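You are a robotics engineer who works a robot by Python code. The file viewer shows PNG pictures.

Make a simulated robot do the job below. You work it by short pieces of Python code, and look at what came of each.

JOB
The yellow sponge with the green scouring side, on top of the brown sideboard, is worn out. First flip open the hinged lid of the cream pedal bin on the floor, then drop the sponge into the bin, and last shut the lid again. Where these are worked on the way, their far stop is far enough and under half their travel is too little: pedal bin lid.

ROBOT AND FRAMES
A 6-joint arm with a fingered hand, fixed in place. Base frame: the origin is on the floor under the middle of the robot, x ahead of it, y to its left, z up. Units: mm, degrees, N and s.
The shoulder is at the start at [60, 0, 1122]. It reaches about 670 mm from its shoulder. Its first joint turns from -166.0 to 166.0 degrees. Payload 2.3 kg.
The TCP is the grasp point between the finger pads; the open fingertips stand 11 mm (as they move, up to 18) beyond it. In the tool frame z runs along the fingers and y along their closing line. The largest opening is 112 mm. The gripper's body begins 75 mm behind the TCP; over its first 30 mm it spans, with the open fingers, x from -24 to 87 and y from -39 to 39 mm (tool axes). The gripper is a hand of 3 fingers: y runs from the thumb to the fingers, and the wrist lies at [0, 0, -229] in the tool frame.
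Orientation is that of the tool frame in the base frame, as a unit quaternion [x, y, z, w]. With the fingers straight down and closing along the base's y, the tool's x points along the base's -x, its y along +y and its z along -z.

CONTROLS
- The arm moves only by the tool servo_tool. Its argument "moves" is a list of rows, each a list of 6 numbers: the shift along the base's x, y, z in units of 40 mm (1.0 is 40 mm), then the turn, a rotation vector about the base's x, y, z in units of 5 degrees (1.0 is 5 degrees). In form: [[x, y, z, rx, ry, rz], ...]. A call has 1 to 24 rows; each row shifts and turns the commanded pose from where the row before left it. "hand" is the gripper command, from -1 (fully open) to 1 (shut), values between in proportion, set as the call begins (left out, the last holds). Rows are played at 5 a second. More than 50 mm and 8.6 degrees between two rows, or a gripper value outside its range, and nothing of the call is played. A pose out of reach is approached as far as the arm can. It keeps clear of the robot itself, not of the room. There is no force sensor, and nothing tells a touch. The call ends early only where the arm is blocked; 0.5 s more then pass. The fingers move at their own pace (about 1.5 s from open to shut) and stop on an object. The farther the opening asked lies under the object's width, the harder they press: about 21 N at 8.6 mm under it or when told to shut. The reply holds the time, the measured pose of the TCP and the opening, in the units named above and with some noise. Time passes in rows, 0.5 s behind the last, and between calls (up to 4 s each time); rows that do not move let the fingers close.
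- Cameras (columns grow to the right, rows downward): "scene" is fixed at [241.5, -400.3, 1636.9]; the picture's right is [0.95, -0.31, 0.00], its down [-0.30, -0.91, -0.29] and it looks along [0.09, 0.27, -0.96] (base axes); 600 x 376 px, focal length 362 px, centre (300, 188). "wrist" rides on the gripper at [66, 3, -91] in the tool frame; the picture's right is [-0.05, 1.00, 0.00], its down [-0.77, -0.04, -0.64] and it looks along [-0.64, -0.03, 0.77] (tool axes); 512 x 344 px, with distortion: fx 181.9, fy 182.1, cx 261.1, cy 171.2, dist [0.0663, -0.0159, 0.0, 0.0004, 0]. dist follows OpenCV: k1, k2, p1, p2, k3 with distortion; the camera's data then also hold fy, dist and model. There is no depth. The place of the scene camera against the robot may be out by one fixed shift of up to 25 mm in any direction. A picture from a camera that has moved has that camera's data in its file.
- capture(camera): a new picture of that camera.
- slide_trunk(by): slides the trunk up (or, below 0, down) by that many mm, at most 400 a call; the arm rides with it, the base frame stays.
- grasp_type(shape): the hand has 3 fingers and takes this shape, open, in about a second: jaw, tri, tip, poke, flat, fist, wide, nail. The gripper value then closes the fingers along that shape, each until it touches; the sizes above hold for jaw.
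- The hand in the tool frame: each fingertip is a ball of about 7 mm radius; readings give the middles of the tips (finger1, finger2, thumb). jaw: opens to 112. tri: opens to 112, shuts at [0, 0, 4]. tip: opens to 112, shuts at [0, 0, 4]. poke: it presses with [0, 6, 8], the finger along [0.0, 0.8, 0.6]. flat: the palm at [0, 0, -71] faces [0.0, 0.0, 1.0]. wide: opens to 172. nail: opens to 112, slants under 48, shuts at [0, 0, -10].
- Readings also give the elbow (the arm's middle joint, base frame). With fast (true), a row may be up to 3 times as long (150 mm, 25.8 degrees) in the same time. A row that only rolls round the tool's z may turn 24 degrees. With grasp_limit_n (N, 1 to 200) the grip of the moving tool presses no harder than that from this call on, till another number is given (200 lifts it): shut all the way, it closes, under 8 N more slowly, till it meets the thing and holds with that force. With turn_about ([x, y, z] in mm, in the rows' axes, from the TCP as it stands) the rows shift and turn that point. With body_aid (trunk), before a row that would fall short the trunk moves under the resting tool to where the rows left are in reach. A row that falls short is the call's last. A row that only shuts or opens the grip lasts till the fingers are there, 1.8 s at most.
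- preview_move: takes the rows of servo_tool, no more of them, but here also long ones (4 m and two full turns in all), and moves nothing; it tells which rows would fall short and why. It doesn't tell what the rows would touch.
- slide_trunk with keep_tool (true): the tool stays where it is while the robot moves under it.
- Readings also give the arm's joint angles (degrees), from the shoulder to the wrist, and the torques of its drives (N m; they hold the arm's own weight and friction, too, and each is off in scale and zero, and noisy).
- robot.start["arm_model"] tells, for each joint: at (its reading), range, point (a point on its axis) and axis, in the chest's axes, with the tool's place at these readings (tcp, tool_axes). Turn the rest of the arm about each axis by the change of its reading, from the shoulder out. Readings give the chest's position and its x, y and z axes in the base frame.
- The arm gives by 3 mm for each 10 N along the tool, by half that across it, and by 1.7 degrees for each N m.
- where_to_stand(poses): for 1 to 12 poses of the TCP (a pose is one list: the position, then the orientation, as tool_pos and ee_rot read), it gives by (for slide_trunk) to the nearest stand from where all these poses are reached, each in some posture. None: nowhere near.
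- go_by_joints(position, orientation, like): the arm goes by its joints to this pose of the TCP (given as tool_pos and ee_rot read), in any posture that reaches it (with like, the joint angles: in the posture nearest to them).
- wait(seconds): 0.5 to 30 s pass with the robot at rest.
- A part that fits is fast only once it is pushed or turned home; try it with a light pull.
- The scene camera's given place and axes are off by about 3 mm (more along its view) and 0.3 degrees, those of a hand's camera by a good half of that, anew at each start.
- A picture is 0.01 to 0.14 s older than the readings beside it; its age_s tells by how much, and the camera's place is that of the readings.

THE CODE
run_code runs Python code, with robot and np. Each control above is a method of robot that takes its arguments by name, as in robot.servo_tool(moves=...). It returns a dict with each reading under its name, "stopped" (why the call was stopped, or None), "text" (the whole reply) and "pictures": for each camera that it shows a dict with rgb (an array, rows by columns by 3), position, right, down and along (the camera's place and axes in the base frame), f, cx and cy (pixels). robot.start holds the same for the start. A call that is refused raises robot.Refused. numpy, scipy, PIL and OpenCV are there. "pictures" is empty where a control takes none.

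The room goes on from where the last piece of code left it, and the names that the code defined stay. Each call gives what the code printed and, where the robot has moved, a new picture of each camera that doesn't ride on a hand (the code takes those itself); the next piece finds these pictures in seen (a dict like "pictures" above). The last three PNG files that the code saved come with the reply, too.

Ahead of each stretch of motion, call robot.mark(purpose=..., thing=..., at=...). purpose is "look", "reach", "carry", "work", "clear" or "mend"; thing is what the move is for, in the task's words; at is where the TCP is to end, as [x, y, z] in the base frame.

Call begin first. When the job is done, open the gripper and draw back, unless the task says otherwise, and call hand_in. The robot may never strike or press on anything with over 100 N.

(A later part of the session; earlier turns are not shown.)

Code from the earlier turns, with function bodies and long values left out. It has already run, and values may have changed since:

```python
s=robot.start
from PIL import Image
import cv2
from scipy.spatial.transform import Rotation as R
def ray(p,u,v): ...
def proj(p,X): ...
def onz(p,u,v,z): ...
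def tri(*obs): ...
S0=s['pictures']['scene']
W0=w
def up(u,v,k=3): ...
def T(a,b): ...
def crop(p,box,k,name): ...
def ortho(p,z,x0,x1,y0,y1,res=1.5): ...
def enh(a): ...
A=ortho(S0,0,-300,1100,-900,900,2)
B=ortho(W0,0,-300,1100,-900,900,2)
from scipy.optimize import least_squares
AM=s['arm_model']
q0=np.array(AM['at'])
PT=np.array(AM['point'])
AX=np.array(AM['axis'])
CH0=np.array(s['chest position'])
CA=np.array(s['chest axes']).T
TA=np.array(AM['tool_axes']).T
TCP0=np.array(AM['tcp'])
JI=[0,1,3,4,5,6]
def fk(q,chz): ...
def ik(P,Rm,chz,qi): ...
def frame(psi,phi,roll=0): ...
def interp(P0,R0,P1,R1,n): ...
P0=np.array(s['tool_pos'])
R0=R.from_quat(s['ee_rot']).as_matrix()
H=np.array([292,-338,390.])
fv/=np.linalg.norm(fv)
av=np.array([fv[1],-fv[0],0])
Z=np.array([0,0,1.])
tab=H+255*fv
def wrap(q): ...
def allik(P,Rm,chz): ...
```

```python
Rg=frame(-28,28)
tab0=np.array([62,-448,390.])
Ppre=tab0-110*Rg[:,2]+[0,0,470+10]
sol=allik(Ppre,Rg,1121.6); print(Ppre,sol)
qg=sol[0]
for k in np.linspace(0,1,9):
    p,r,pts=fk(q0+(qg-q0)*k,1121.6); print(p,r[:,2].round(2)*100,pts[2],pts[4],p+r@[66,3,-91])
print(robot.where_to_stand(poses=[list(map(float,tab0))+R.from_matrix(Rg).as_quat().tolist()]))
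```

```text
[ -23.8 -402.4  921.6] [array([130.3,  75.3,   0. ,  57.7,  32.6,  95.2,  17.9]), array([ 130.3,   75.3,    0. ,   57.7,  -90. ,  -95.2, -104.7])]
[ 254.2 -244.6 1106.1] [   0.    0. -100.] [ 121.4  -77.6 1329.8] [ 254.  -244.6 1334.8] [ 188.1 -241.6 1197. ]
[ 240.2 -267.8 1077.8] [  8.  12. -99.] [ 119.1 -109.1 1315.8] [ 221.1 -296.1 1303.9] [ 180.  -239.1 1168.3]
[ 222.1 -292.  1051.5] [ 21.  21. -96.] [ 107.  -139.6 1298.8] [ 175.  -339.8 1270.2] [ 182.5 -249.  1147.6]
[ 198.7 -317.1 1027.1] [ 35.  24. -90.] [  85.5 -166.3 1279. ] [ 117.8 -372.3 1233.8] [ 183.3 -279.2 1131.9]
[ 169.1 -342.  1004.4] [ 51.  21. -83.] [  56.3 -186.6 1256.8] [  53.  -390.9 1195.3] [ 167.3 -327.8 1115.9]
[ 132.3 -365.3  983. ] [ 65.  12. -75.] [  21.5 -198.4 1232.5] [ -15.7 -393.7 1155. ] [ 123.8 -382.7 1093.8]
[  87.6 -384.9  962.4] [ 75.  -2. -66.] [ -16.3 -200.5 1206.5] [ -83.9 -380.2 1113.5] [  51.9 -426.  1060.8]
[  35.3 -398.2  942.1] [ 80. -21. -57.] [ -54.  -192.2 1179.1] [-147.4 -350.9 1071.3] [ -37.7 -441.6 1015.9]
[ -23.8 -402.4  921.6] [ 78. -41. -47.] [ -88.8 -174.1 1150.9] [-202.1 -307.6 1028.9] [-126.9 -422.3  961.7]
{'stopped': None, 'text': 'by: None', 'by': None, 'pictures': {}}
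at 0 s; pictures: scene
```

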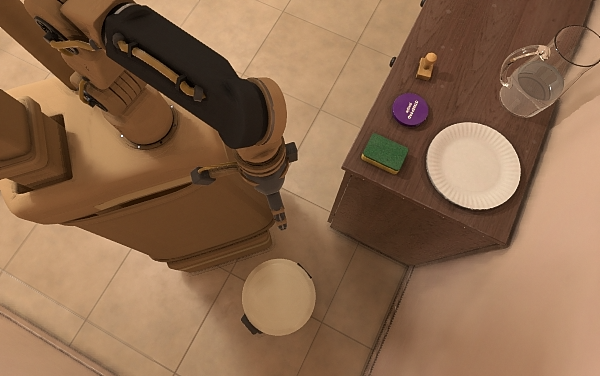

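```python
def pose(P,Rm): return list(map(float,P))+R.from_matrix(Rm).as_quat().tolist()
for psi in (-20,-28,-35,-45,-55,-65):
    print(psi,[(phi,robot.where_to_stand(poses=[pose(tab0,frame(psi,phi))])['by']) for phi in (0,10,20,30,40,50,60)])
print(robot.where_to_stand(poses=[pose(Ppre,Rg)]))
def row(P0,R0,P1,R1): return list(map(float,np.r_[(P1-P0)/40,np.degrees(R.from_matrix(R1@R0.T).as_rotvec())/5]))
print(robot.preview_move(moves=[row(P0,R0,Ppre,Rg),row(Ppre,Rg,tab0+[0,0,470],Rg)])['text'])
```

```text
-20 [(0, None), (10, None), (20, None), (30, None), (40, None), (50, None), (60, None)]
-28 [(0, None), (10, None), (20, None), (30, None), (40, None), (50, None), (60, None)]
-35 [(0, None), (10, None), (20, None), (30, None), (40, -400.0), (50, -400.0), (60, -400.0)]
-45 [(0, None), (10, None), (20, -400.0), (30, -400.0), (40, -400.0), (50, -400.0), (60, -400.0)]
-55 [(0, None), (10, -400.0), (20, -400.0), (30, -400.0), (40, -400.0), (50, -400.0), (60, -400.0)]
-65 [(0, -400.0), (10, -400.0), (20, -400.0), (30, -400.0), (40, -400.0), (50, -400.0), (60, -400.0)]
{'stopped': None, 'text': 'by: -100.0', 'by': -100.0, 'pictures': {}}
would fall short: row 1, 2 (row 1: joint 6 at its end (1 is at the shoulder); short by 356.0 mm and 82.0 degrees; another posture of the arm reaches the last pose; with body_aid the robot looks for a place from which the rows are in reach)
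fingertips at the last pose, as now bent (base frame): [[37.0, -447.0, 802.0], [46.0, -429.0, 802.0], [93.0, -465.0, 912.0]]
at 0 s; pictures: scene
```

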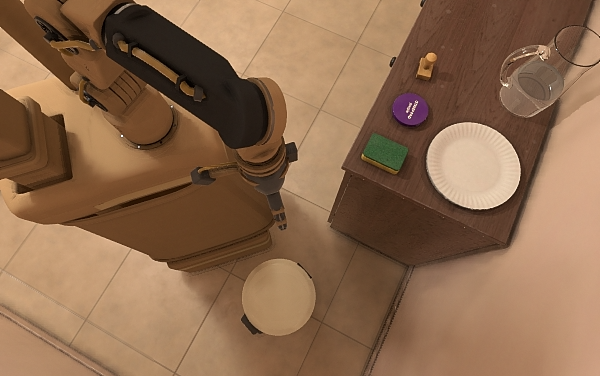

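```python
for psi,phi in [(-28,28),(-35,30),(-40,30),(-35,35)]:
    Rm=frame(psi,phi)
    for back in (0,50,110):
        out=[]
        for dz in (470,500,540):
            P=tab0-back*Rm[:,2]+[0,0,dz]
            so=allik(P,Rm,1121.6)
            out.append((robot.where_to_stand(poses=[pose(P,Rm)])['by'],so[0][[0,1,3]].round().tolist() if so else None))
        print(psi,phi,back,out)
```

```text
-28 28 0 [(-100.0, [116.0, 87.0, 50.0]), (-100.0, [116.0, 80.0, 58.0]), (-100.0, [116.0, 71.0, 65.0])]
-28 28 50 [(-100.0, [123.0, 82.0, 56.0]), (-100.0, [123.0, 75.0, 62.0]), (0.0, [123.0, 67.0, 67.0])]
-28 28 110 [(-100.0, [130.0, 77.0, 56.0]), (-100.0, [130.0, 71.0, 60.0]), (0.0, [130.0, 64.0, 64.0])]
-35 30 0 [(-100.0, [116.0, 79.0, 68.0]), (-100.0, [116.0, 73.0, 73.0]), (-100.0, [116.0, 64.0, 79.0])]
-35 30 50 [(-100.0, [122.0, 73.0, 75.0]), (-100.0, [122.0, 66.0, 79.0]), (0.0, [122.0, 59.0, 83.0])]
-35 30 110 [(-100.0, [130.0, 67.0, 79.0]), (0.0, [130.0, 61.0, 82.0]), (0.0, [130.0, 54.0, 84.0])]
-40 30 0 [(-100.0, [115.0, 76.0, 76.0]), (-100.0, [115.0, 69.0, 81.0]), (-100.0, [115.0, 61.0, 86.0])]
-40 30 50 [(-100.0, [122.0, 69.0, 84.0]), (0.0, [122.0, 63.0, 88.0]), (0.0, [122.0, 55.0, 92.0])]
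-40 30 110 [(0.0, [131.0, 62.0, 90.0]), (0.0, [131.0, 56.0, 93.0]), (0.0, [131.0, 49.0, 95.0])]
-35 35 0 [(-100.0, [114.0, 76.0, 70.0]), (-100.0, [114.0, 69.0, 75.0]), (0.0, [114.0, 61.0, 79.0])]
-35 35 50 [(-100.0, [120.0, 68.0, 77.0]), (-100.0, [120.0, 62.0, 81.0]), (0.0, [120.0, 55.0, 83.0])]
-35 35 110 [(-100.0, [128.0, 61.0, 82.0]), (0.0, [128.0, 56.0, 84.0]), (0.0, [128.0, 49.0, 85.0])]
at 0 s; pictures: scene
```

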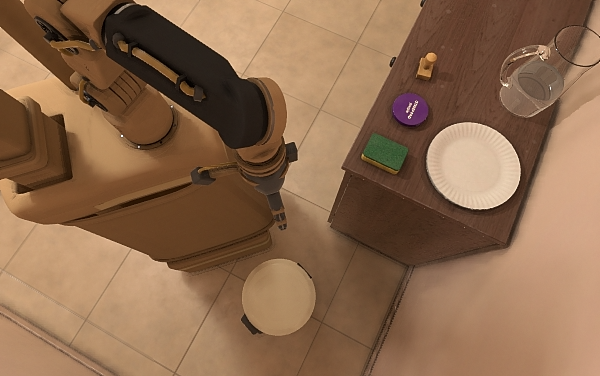

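```python
def rows_from(poses,P,Rm):
    out=[]
    for P1,R1 in poses:
        out.append(row(P,Rm,P1,R1)); P,Rm=P1,R1
    return out
path=[fk(q0+(qg-q0)*k,1121.6)[:2] for k in np.linspace(0,1,13)[1:]]
path[-1]=(Ppre,Rg)
rr=rows_from(path,P0,R0)
print([round(np.linalg.norm(x[3:])*5,1) for x in rr])
ext=[(tab0+[0,0,470],Rg)]
for th in (15,30,45,60,75,90):
    Rr=R.from_rotvec(av*np.radians(th)).as_matrix()
    ext.append((H+Rr@(tab0-H)+[0,0,470],Rr@Rg))
print(robot.preview_move(moves=rows_from(path+ext,P0,R0))['text'])
```

```text
[np.float64(23.7), np.float64(23.9), np.float64(24.1), np.float64(24.2), np.float64(24.3), np.float64(24.4), np.float64(24.4), np.float64(24.4), np.float64(24.4), np.float64(24.3), np.float64(24.2), np.float64(24.1)]
would fall short: row 17, 18, 19 (row 17: the arm can't take that pose from this posture; short by 18.0 mm and 4.0 degrees; another posture of the arm reaches the last pose; with body_aid the robot looks for a place from which the rows are in reach)
fingertips at the last pose, as now bent (base frame): [[236.0, -351.0, 1136.0], [231.0, -341.0, 1120.0], [354.0, -340.0, 1094.0]]
at 0 s; pictures: scene
```

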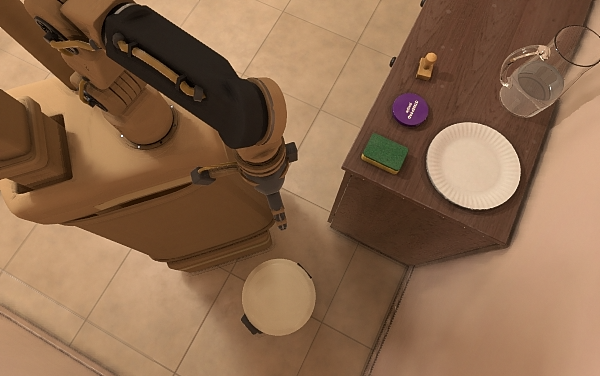

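```python
def brief(r):
    print({k:r[k] for k in ('stopped','t','tool_pos','ee_rot','width','fingertips','joint angles','joint torques','chest position') if k in r})
robot.mark(purpose='reach',thing='pedal bin lid',at=[float(Ppre[0]),float(Ppre[1]),float(Ppre[2]-470)])
r=robot.go_by_joints(position=Ppre.tolist(),orientation=R.from_matrix(Rg).as_quat().tolist(),like=qg.tolist()); brief(r)
W1=robot.capture(camera='wrist')['pictures']['wrist']; S1=robot.capture(camera='scene')['pictures']['scene']; r1=r
if r['stopped'] is None and np.linalg.norm(np.array(r['tool_pos'])-Ppre)<10:
    r=robot.slide_trunk(by=-330); brief(r); r2=r
    W2=robot.capture(camera='wrist')['pictures']['wrist']; S2=robot.capture(camera='scene')['pictures']['scene']
    crop(W2,(0,0,512,344),3,'b.png')
crop(W1,(0,0,512,344),3,'a.png')
```

```text
{'stopped': None, 't': 3.7, 'tool_pos': [-23.5, -403.3, 922.2], 'ee_rot': [-0.441, 0.734, -0.443, 0.266], 'width': 112.0, 'fingertips': [[10.6, 61.3, 5.3], [-10.6, 62.2, 4.4], [-0.6, -64.4, 3.7]], 'joint angles': [130.3, 74.9, 0.0, 58.4, 32.9, 94.9, 17.8], 'joint torques': [0.01, -7.84, -0.27, -1.82, 0.44, 0.46, -0.04], 'chest position': [-2.5, 0.5, 1121.0]}
{'stopped': None, 't': 8.2, 'tool_pos': [-23.7, -402.8, 592.6], 'ee_rot': [-0.442, 0.734, -0.442, 0.266], 'width': 112.0, 'fingertips': [[10.6, 61.3, 5.3], [-10.6, 62.2, 4.4], [-0.6, -64.4, 3.7]], 'joint angles': [130.3, 74.7, 0.0, 58.7, 32.8, 94.9, 17.7], 'joint torques': [0.15, -7.27, -0.36, -2.3, 0.52, 0.43, -0.04], 'chest position': [-2.0, -0.1, 791.2]}
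at 8 s; pictures: scene, b.png, a.png
```

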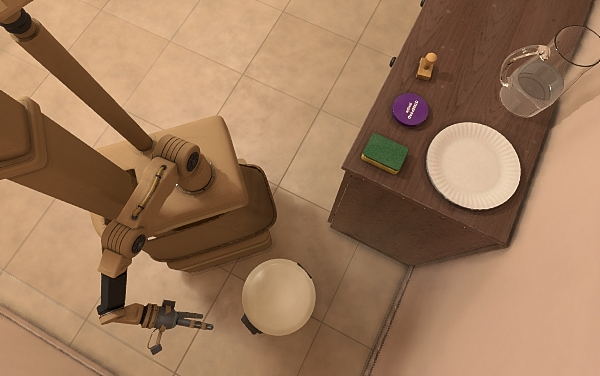

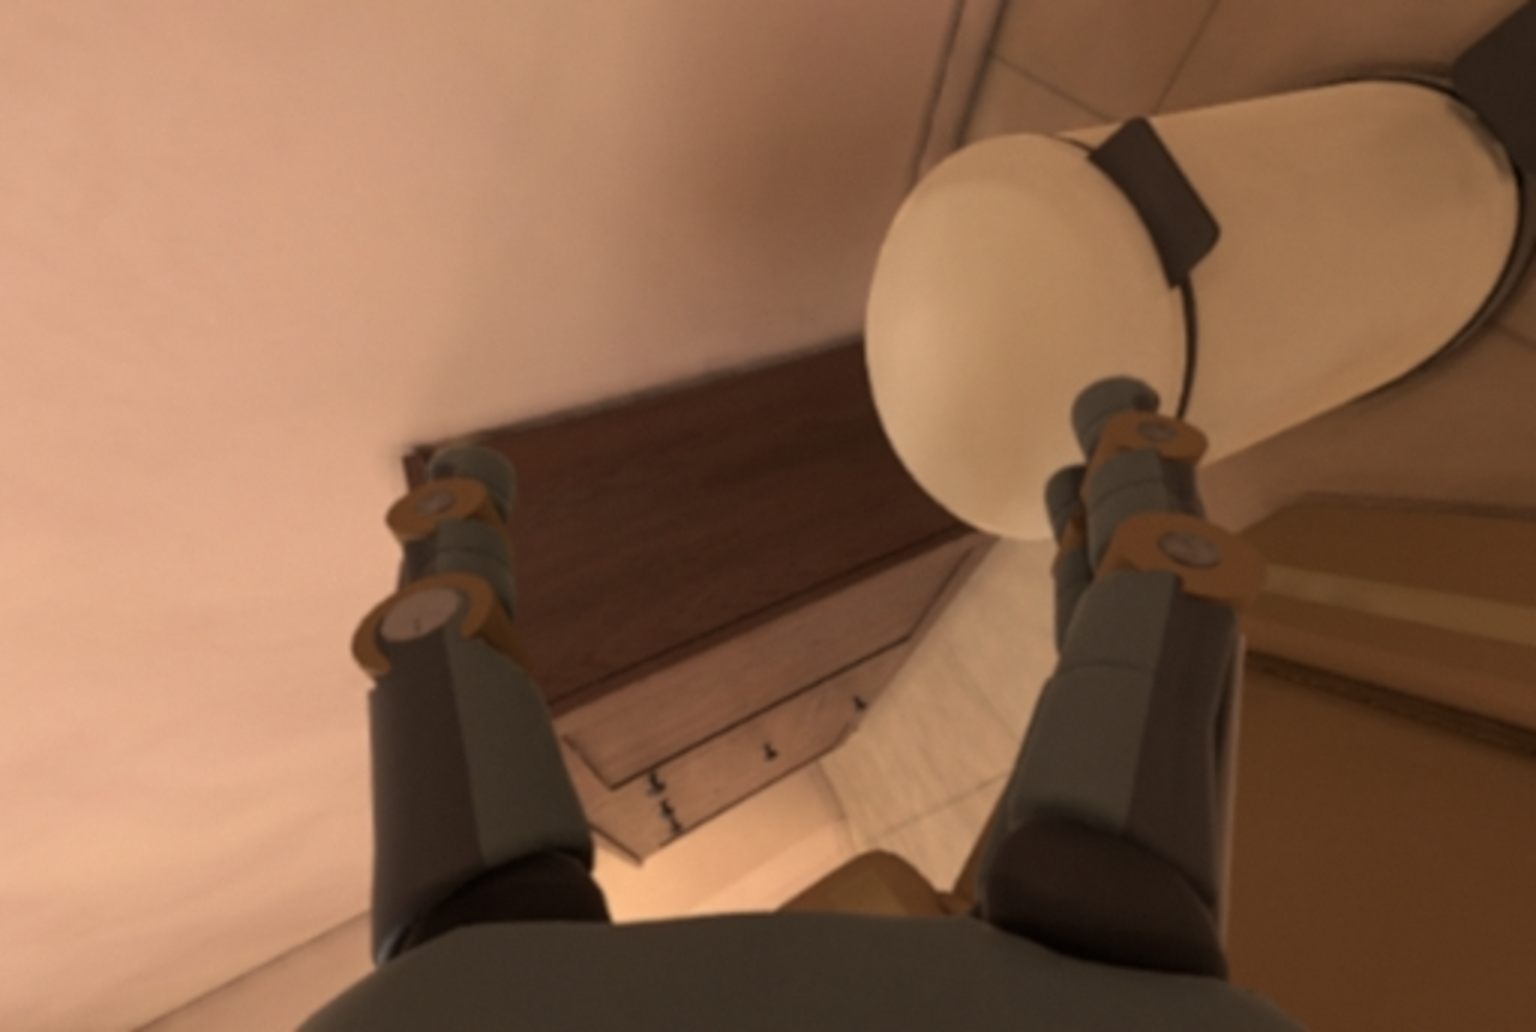

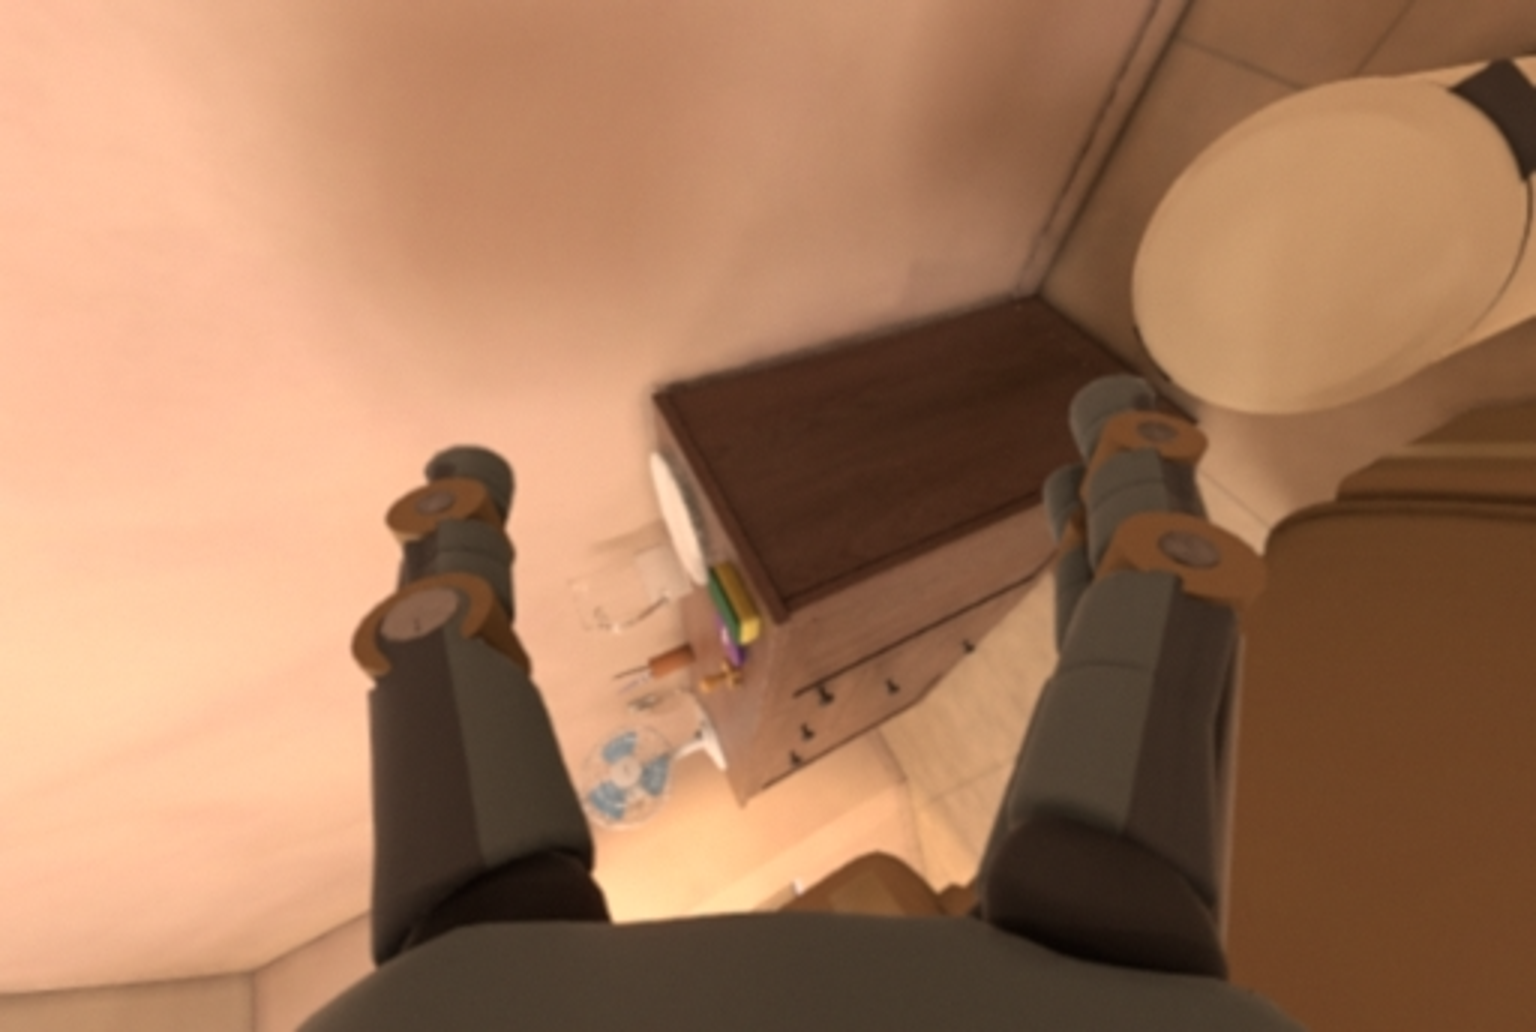

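```python
def cropg(p,box,k,name,gain=1.0,step=10):
    from PIL import ImageDraw
    a=np.clip(p['rgb'].astype(float)*gain,0,255).astype(np.uint8)
    im=Image.fromarray(a).crop(box); im=im.resize((im.width*k,im.height*k),Image.BICUBIC)
    d=ImageDraw.Draw(im)
    for u in range((box[0]//step+1)*step,box[2],step):
        x=(u-box[0]+.5)*k; d.line([(x,0),(x,8)],fill='cyan'); d.text((x+2,8),str(u),fill='cyan')
    for v in range((box[1]//step+1)*step,box[3],step):
        y=(v-box[1]+.5)*k; d.line([(0,y),(8,y)],fill='cyan'); d.text((10,y-5),str(v),fill='cyan')
    if name: im.save(name)
    return im
cropg(W2,(340,25,440,125),10,'a.png',1.5)
cropg(W1,(452,5,512,85),12,'b.png',1.5)
cropg(S2,(230,250,330,350),10,'c.png',1.4)
```

```text
at 8 s; pictures: a.png, b.png, c.png
```

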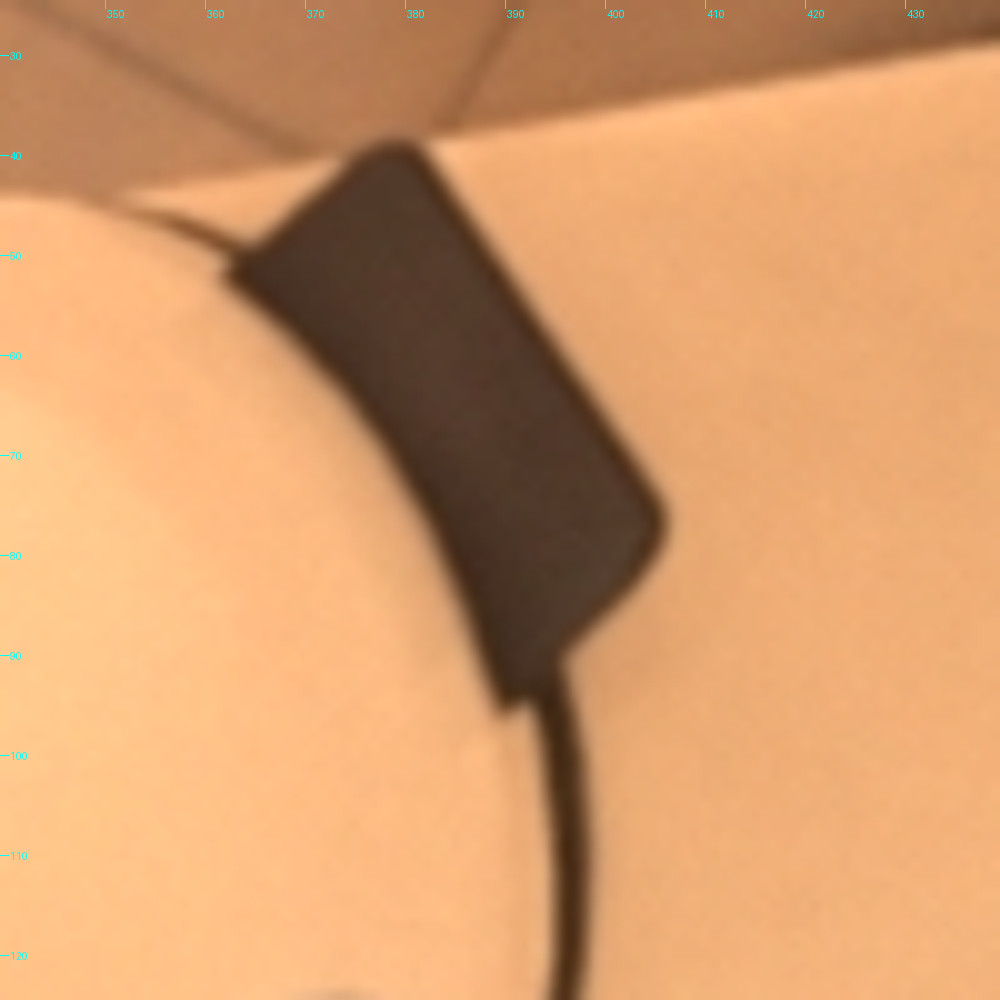

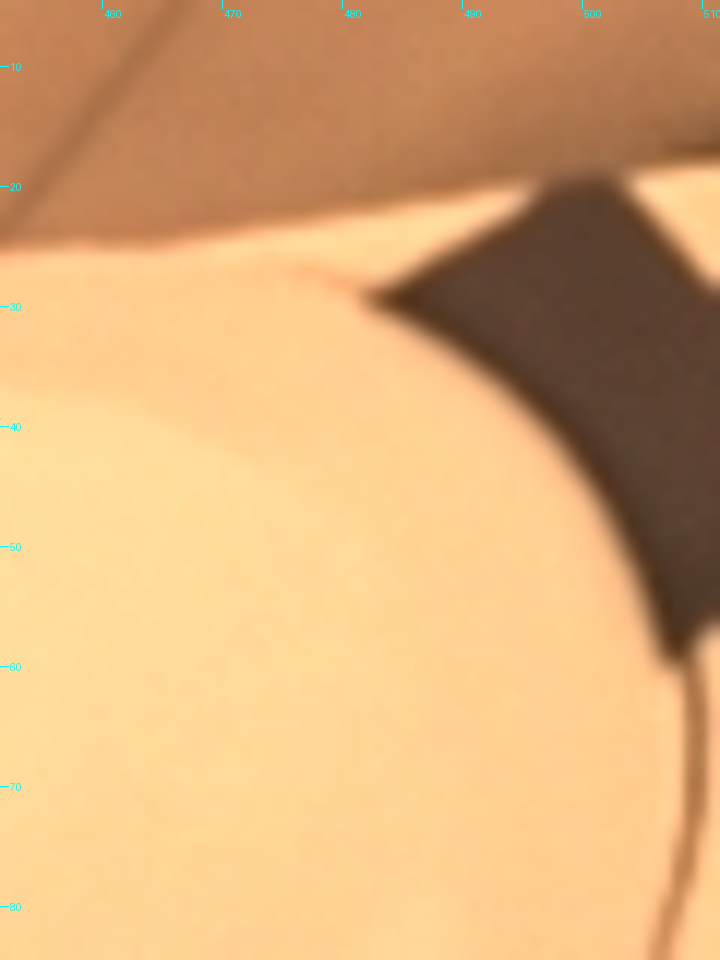

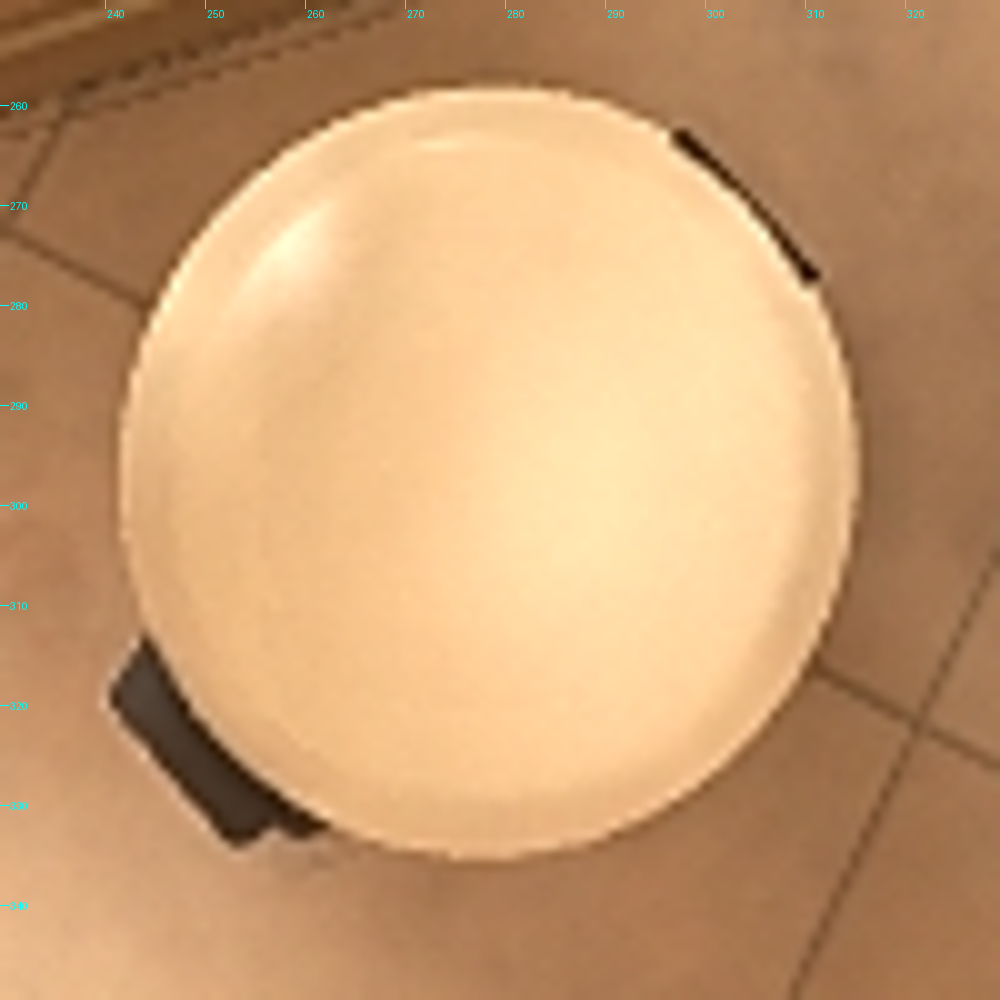

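```python
print(tri((W2,361.5,51.7),(W1,482,29.3)), tri((W2,389.7,95.5),(W1,507.3,60)))
# bundle: scene shift + small rotation, wrist mount rotation
def tip_world(r,i): return np.array(r['tool_pos'])+R.from_quat(r['ee_rot']).apply(r['fingertips'][i])
for rr_,S in((r1,S1),(r2,S2)):
    print([proj(S,tip_world(rr_,i))[0] for i in range(3)])
a=cropg(S1,(110,290,210,360),10,None,1.3); b=cropg(S2,(140,290,240,360),10,None,1.3)
im=Image.new('RGB',(1000,1400)); im.paste(a,(0,0)); im.paste(b,(0,700)); im.save('a.png')
cropg(W1,(200,115,300,235),10,'b.png',1.2)
cropg(S2,(330,110,430,200),12,'c.png',1.3)
```

```text
(array([  86.6, -482.3,  353.2]), [0.1, 0.1]) (array([  53. , -412.6,  352.8]), [0.0, 0.0])
[array([159.7, 345.8]), array([162.2, 334.3]), array([169.8, 353.6])]
[array([202.6, 330.7]), array([204.1, 322.8]), array([214.3, 334.1])]
at 8 s; pictures: a.png, b.png, c.png
```

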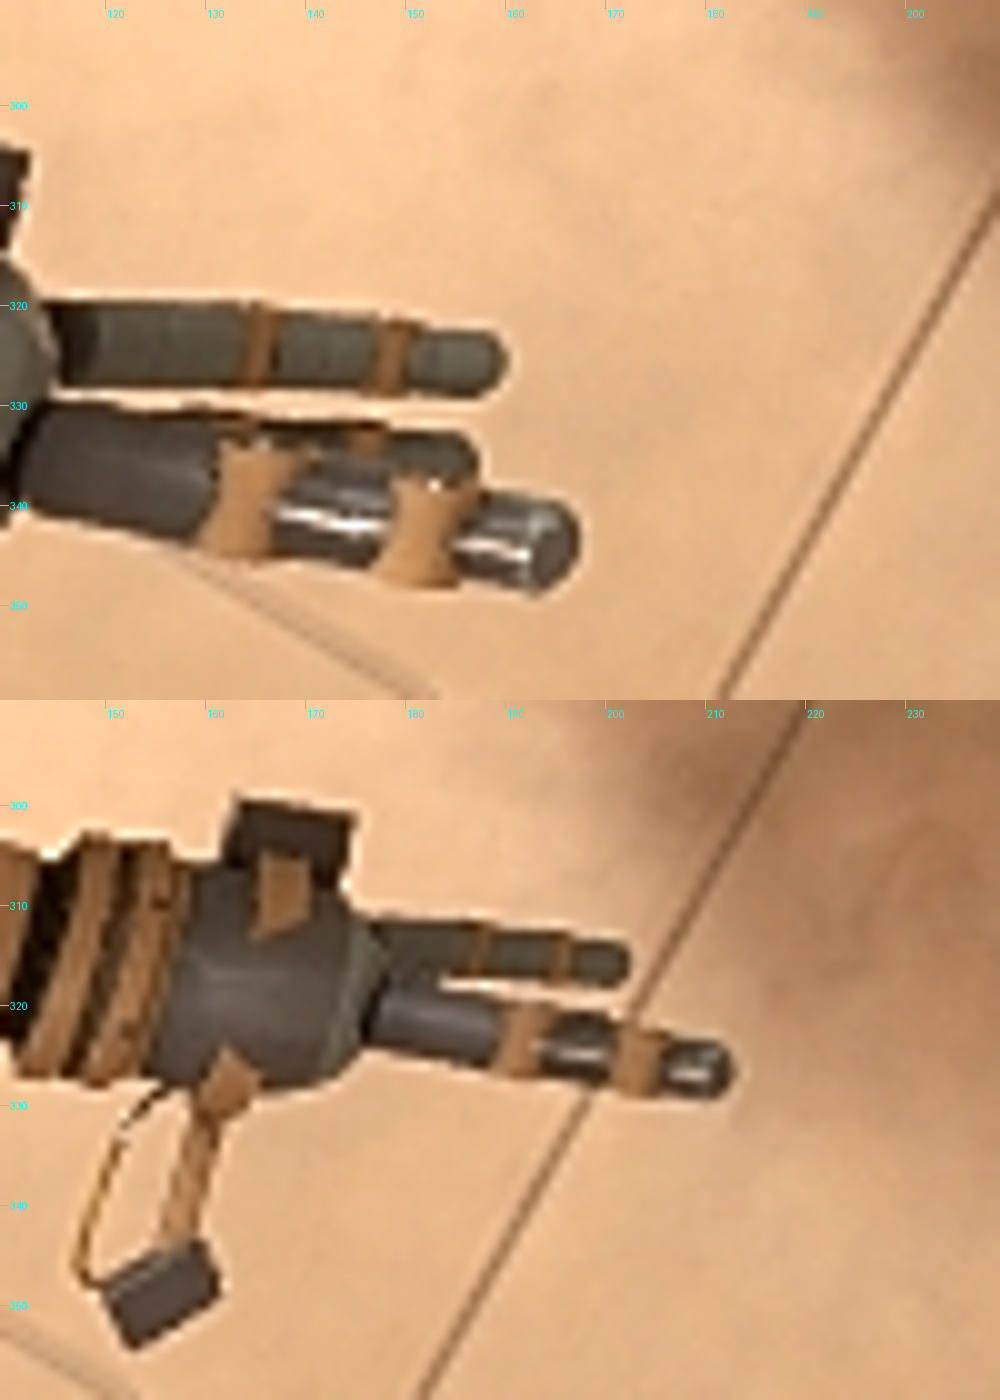

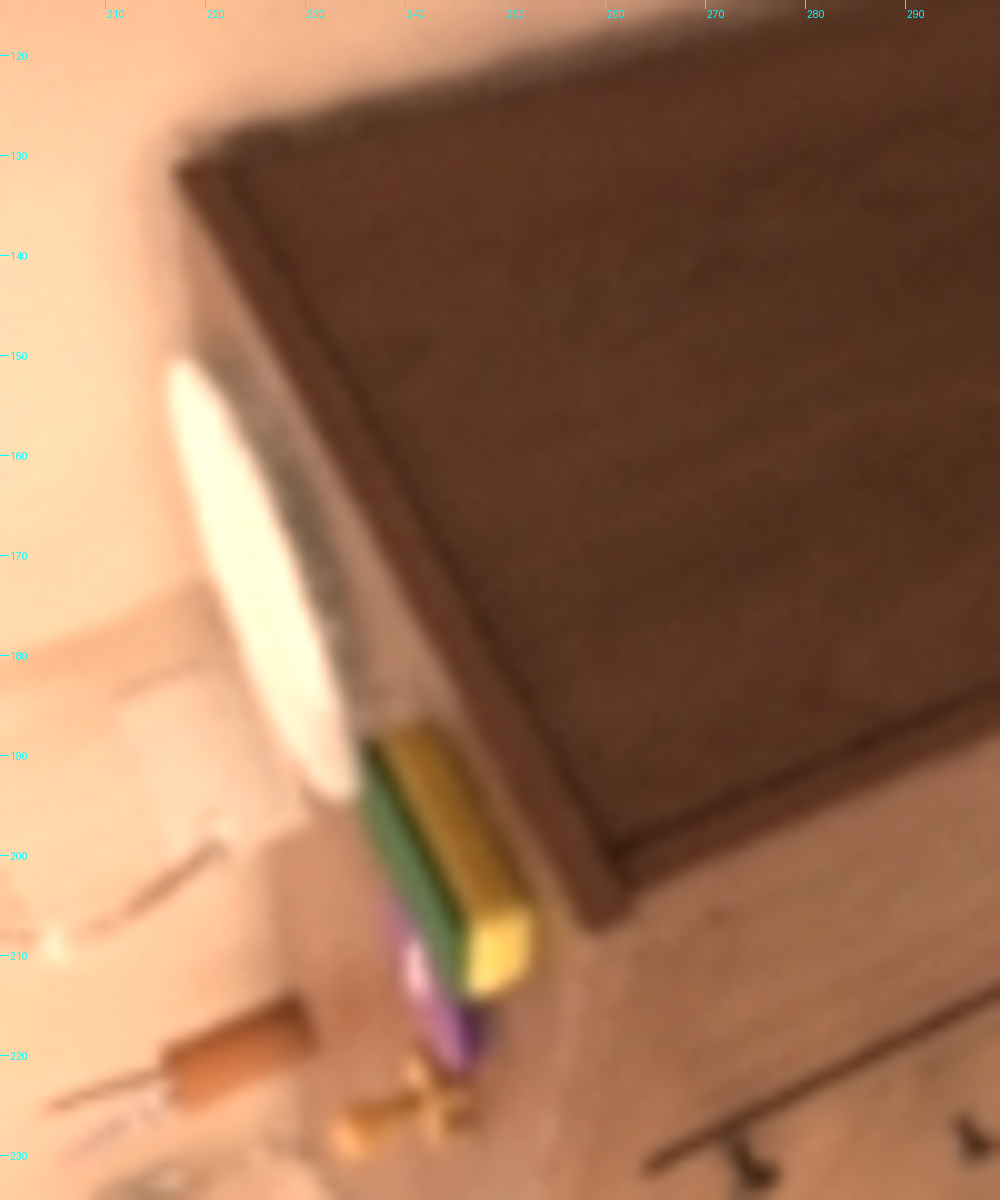

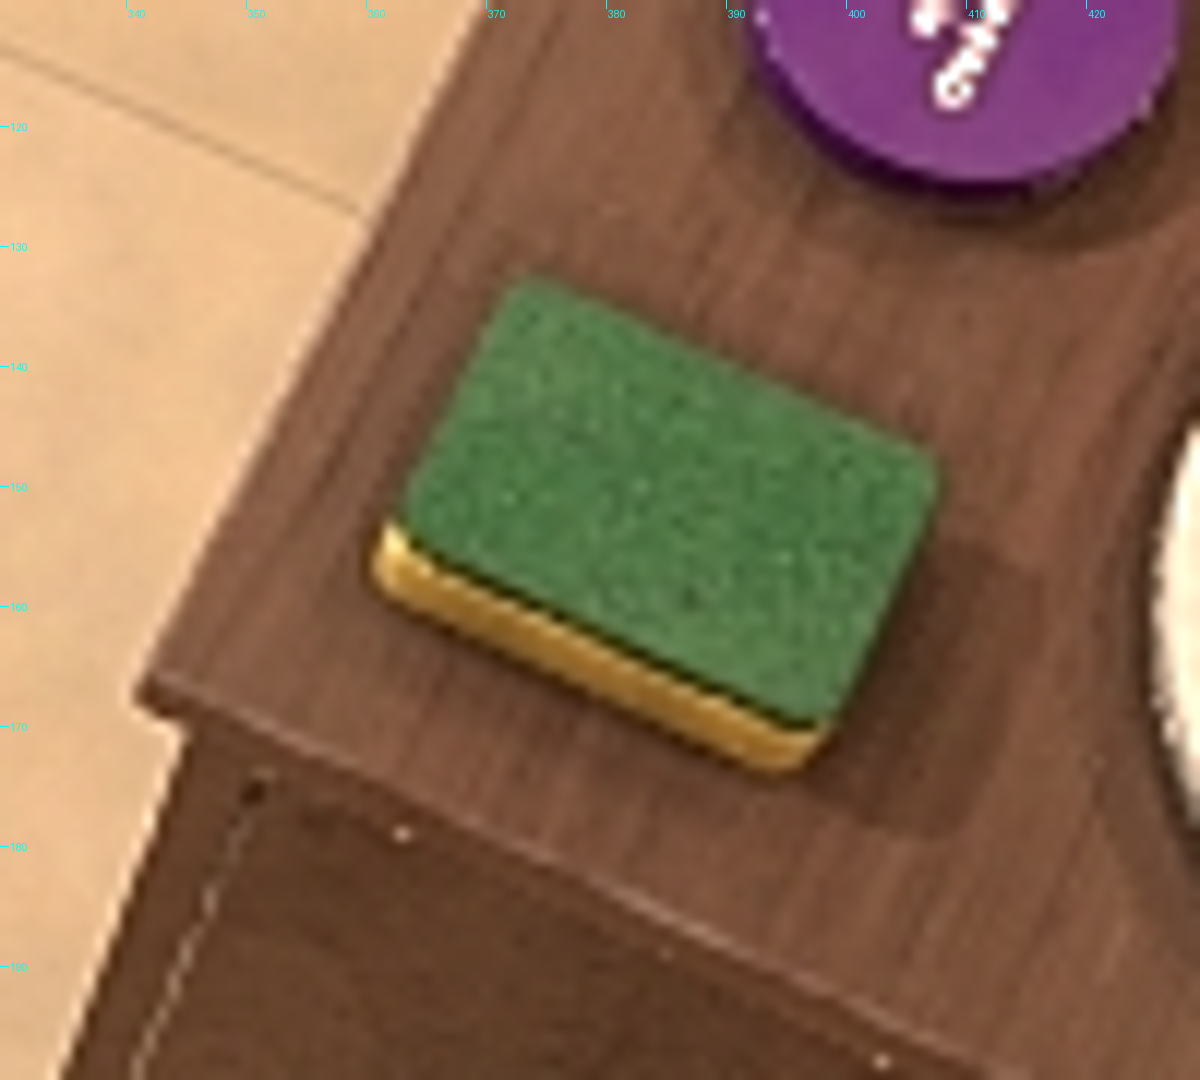

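```python
def adjS(p,x):
    q=dict(p); Rr=R.from_rotvec(np.radians(x[3:6])).as_matrix()
    q['position']=np.array(p['position'])+x[:3]
    for k in('right','down','along'): q[k]=Rr@p[k]
    return q
def adjW(p,x):
    q=dict(p); B=np.stack([p['right'],p['down'],p['along']],1)
    B2=B@R.from_rotvec(np.radians(x[3:6])).as_matrix()
    q['position']=np.array(p['position'])+B@x[:3]
    q['right'],q['down'],q['along']=B2.T
    return q
known=[(tip_world(s,2),(282.3,225.8)),(tip_world(r1,2),(163.0,344.0)),(tip_world(r1,1),(156.6,325.7)),(tip_world(r2,2),(209.8,326.5)),(tip_world(r2,1),(200.2,316))]
Ws={'0':W0,'1':W1,'2':W2}
pts={'tabA':{'1':(482,29.3),'2':(361.5,51.7)},
     'tabB':{'1':(507.3,60),'2':(389.7,95.5),'S':(244.2,313)},
     'sbA':{'S':(341.3,166),'0':up(897,438),'1':(257.5,207)},
     'sbB':{'S':up(1526,738),'0':up(632,660),'1':(216.8,131.5)},
     'hA':{'S':(297.2,262.2),'0':(243.8,45.5)},
     'hB':{'S':(311.5,277.2),'0':(229,56.8)},
     'flo':{'S':(321.5,322),},
    }
del pts['flo']
names=list(pts)
X0=np.array([tri(*[((S0 if c=='S' else Ws[c]),*uv) for c,uv in pts[n].items()])[0] for n in names])
def res(x):
    Sx=adjS(S0,x[:6]); out=[x[:3]/15,x[3:6]/0.3,x[6:9]/1.5,x[9:12]/0.18]
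    for X,uv in known: out.append((proj(Sx,X)[0]-uv)/0.6)
    for n,X in zip(names,x[12:].reshape(-1,3)):
        for c,uv in pts[n].items():
            out.append((proj(Sx if c=='S' else adjW(Ws[c],x[6:12]),X)[0]-uv)/0.7)
    X=x[12:].reshape(-1,3); out.append([(X[0,2]-X[1,2])/.5,(X[2,2]-X[3,2])/1,(X[4,2]-X[5,2])/1])
    return np.concatenate(out)
so=least_squares(res,np.r_[np.zeros(12),X0.ravel()]); xb=so.x
print(xb[:12].round(2)*10,so.cost); 
for n,X in zip(names,xb[12:].reshape(-1,3)): print(n,X)
SS=adjS(S0,xb[:6]); WW=lambda p: adjW(p,xb[6:12])
zt=353
lid=np.array([onz(SS,u,v,zt)[:2] for u,v in[(241.4,297),(315.4,296.5),(279,258),(279,335.5),(252,270.3),(305,324)]])
c=least_squares(lambda x:np.linalg.norm(lid-x[:2],axis=1)-x[2],[180,-390,120]); print('lid',c.x,c.fun)
print('hinge',onz(SS,297.2,262.2,zt),onz(SS,311.5,277.2,zt))
print('tab S',onz(SS,239.7,319,zt),onz(SS,253.3,334.8,zt))
print('tab W2',[onz(WW(W2),*q,zt) for q in[(379.5,36),(407.5,78.5),(361.5,51.7),(389.7,95.5),(378,68)]])
print('sponge S',[onz(SS,*q,825) for q in[(372.8,131.3),(408.6,147.8),(398.2,170.8),(362,153.8)]])
print(tri((SS,362.5,153.5),(WW(W1),245,207)), tri((SS,397.5,169.5),(WW(W1),235.5,189.3)))
```

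```text
[ 78.  -78.  -13.2  -5.6   0.8   6.4   3.7   6.4  -4.7  -2.    0.2  -0.5] 12.846724072431355
tabA [  87.2 -480.9  352.2]
tabB [  53.1 -411.3  352.2]
sbA [ 438.2 -156.2  801.7]
sbB [ 739.2 -450.8  801.5]
hA [ 272.1 -308.2  366. ]
hB [ 304.2 -370.   366. ]
lid [ 179.5 -394.3  126.1] [-0.  -0.8  0.4 -0.3 -0.2  0.9]
hinge [ 273.4 -306.3  353. ] [ 305.3 -369.6  353. ]
tab S [  34.5 -426.6  353. ] [  64.8 -487.7  353. ]
tab W2 [array([  60.1, -487.4,  353. ]), array([  30.6, -425.7,  353. ]), array([  86.7, -480.8,  353. ]), array([  52.6, -411.2,  353. ]), array([  65.1, -450.9,  353. ])]
sponge S [array([535. , -98.6, 825. ]), array([ 602.1, -165.3,  825. ]), array([ 556.3, -212.4,  825. ]), array([ 489.4, -146.2,  825. ])]
(array([ 489.4, -152.9,  833.8]), [4.3, 4.3]) (array([ 552.4, -212.9,  835.2]), [1.6, 1.6])
at 8 s; pictures: none, as the robot has not moved
```

```python
robot.mark(purpose='reach',thing='pedal bin lid',at=[-24,-403,450])
r=robot.slide_trunk(by=-143); brief(r); r3=r; print(r['text'])
W3=robot.capture(camera='wrist')['pictures']['wrist']
crop(W3,(0,0,512,344),3,'a.png')
cropg(W3,(260,50,370,160),10,'b.png',1.6)
```

```text
{'stopped': None, 't': 10.4, 'tool_pos': [-22.6, -401.8, 450.0], 'ee_rot': [-0.442, 0.734, -0.442, 0.266], 'width': 112.0, 'fingertips': [[10.6, 61.3, 5.3], [-10.6, 62.2, 4.4], [-0.6, -64.4, 3.7]], 'joint angles': [130.2, 74.7, 0.0, 58.7, 32.9, 94.8, 17.8], 'joint torques': [0.22, -7.32, -0.36, -2.25, 0.47, 0.49, -0.04], 'chest position': [-1.0, 0.0, 649.5]}
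t: 10.4
tool_pos: [-22.6, -401.8, 450.0]
ee_rot: [-0.442, 0.734, -0.442, 0.266]
width: 112.0
shape: jaw
fingertips: [[10.6, 61.3, 5.3], [-10.6, 62.2, 4.4], [-0.6, -64.4, 3.7]]
joint angles: [130.2, 74.7, 0.0, 58.7, 32.9, 94.8, 17.8]
joint torques: [0.22, -7.32, -0.36, -2.25, 0.47, 0.49, -0.04]
elbow: [-87.8, -178.1, 682.4]
trunk travel left (down, up): [-4.0, 586.0]
chest position: [-1.0, 0.0, 649.5]
chest axes: [[1.0, 0.0, 0.0019], [0.0, 1.0, 0.0], [-0.0019, 0.0, 1.0]]
at 10 s; pictures: scene, a.png, b.png
```

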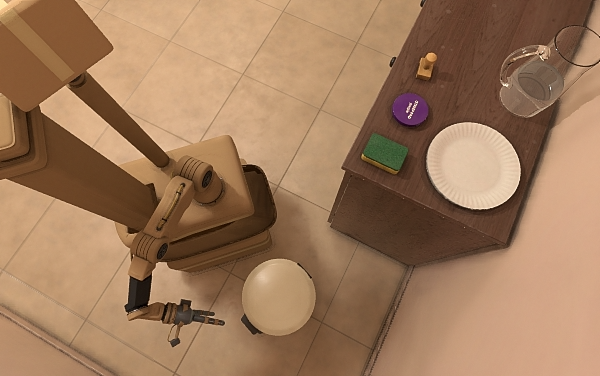

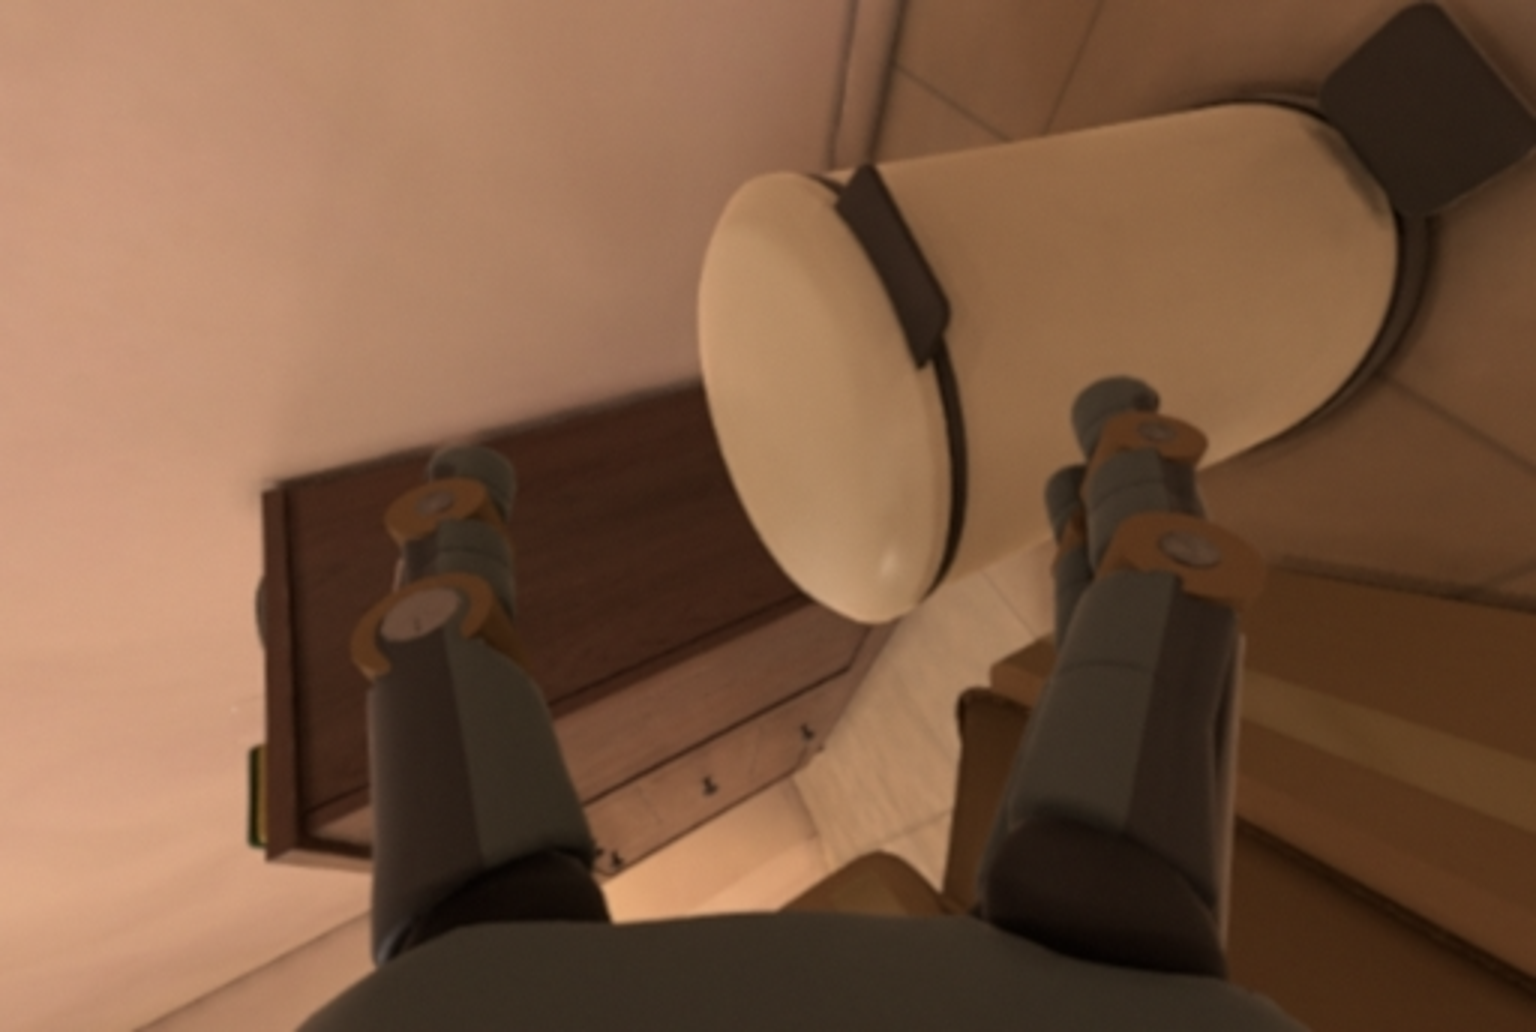

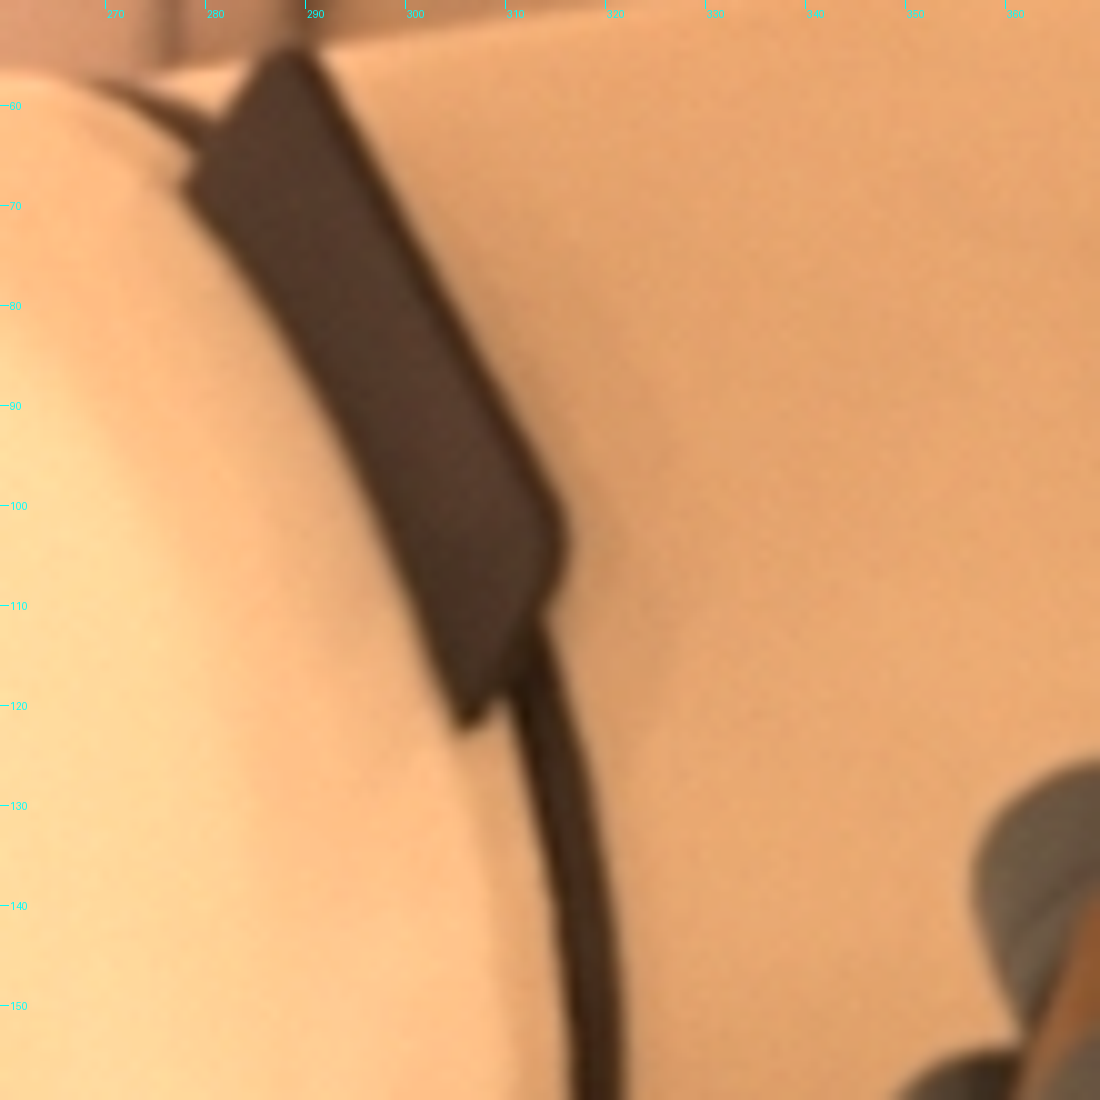

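```python
Ws['3']=W3
pts['tabA']['3']=(277.7,68); pts['tabB']['3']=(305.8,122.8)
pts['sbA']['3']=up(266,858); pts['sbB']['3']=up(262,492)
so=least_squares(res,xb); xb=so.x
print(xb[:12].round(2)*10,so.cost); 
for n,X in zip(names,xb[12:].reshape(-1,3)): print(n,X)
SS=adjS(S0,xb[:6])
print(tri((W1,482,29.3),(W2,361.5,51.7),(W3,277.7,68)),tri((W1,507.3,60),(W2,389.7,95.5),(W3,305.8,122.8)))
from PIL import ImageDraw
def overlay(p,box,k,curves,name,gain=1.4):
    im=cropg(p,box,k,None,gain,20); d=ImageDraw.Draw(im)
    for c,col in curves:
        uv=(proj(p,np.array(c))-box[:2]+.5)*k
        for u,v in uv: d.ellipse([u-1.5,v-1.5,u+1.5,v+1.5],fill=col)
    if name: im.save(name)
    return im
C=np.array([181,-393.5,0]); fv=np.array([-.9,-.437,0]); fv/=np.linalg.norm(fv); av=np.array([fv[1],-fv[0],0])
def L(r_,s_,z): return C+r_*fv+s_*av+Z*z
def circ(rad,z,n=120): return [L(rad*np.cos(t),rad*np.sin(t),z) for t in np.linspace(0,2*np.pi,n)]
def tabo(z,ro=150): return [L(ro,t,z) for t in np.linspace(-34,34,20)]+[L(122+(ro-122)*t,sg*(38.5-4.5*t),z) for t in np.linspace(0,1,10) for sg in(-1,1)]
cv_=[(circ(127,352),'red'),(circ(127,340),'lime'),(circ(125,22),'blue'),(circ(128,0),'blue'),(tabo(352),'cyan'),(circ(105,372),'magenta')]
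overlay(WW(W3),(220,0,500,220),5,cv_,'a.png'); overlay(WW(W2),(270,10,512,200),5,cv_,'b.png'); overlay(WW(W0),(160,0,280,80),10,cv_,'c.png')
```

```text
[ 83.6 -77.4 -24.4  -5.6   1.4   6.5  -2.9   7.   -0.1  -1.9   0.6  -0.2] 16.241065743867313
tabA [  85.1 -480.2  357.2]
tabB [  51.6 -411.1  357.2]
sbA [ 437.6 -157.   802.8]
sbB [ 736.7 -450.3  802.9]
hA [ 271.6 -308.1  368.8]
hB [ 303.6 -369.8  368.8]
(array([  84.9, -481.7,  356.7]), [0.5, 0.8, 0.4]) (array([  51.2, -412.5,  357.3]), [0.5, 0.9, 0.5])
at 10 s; pictures: a.png, b.png, c.png
```

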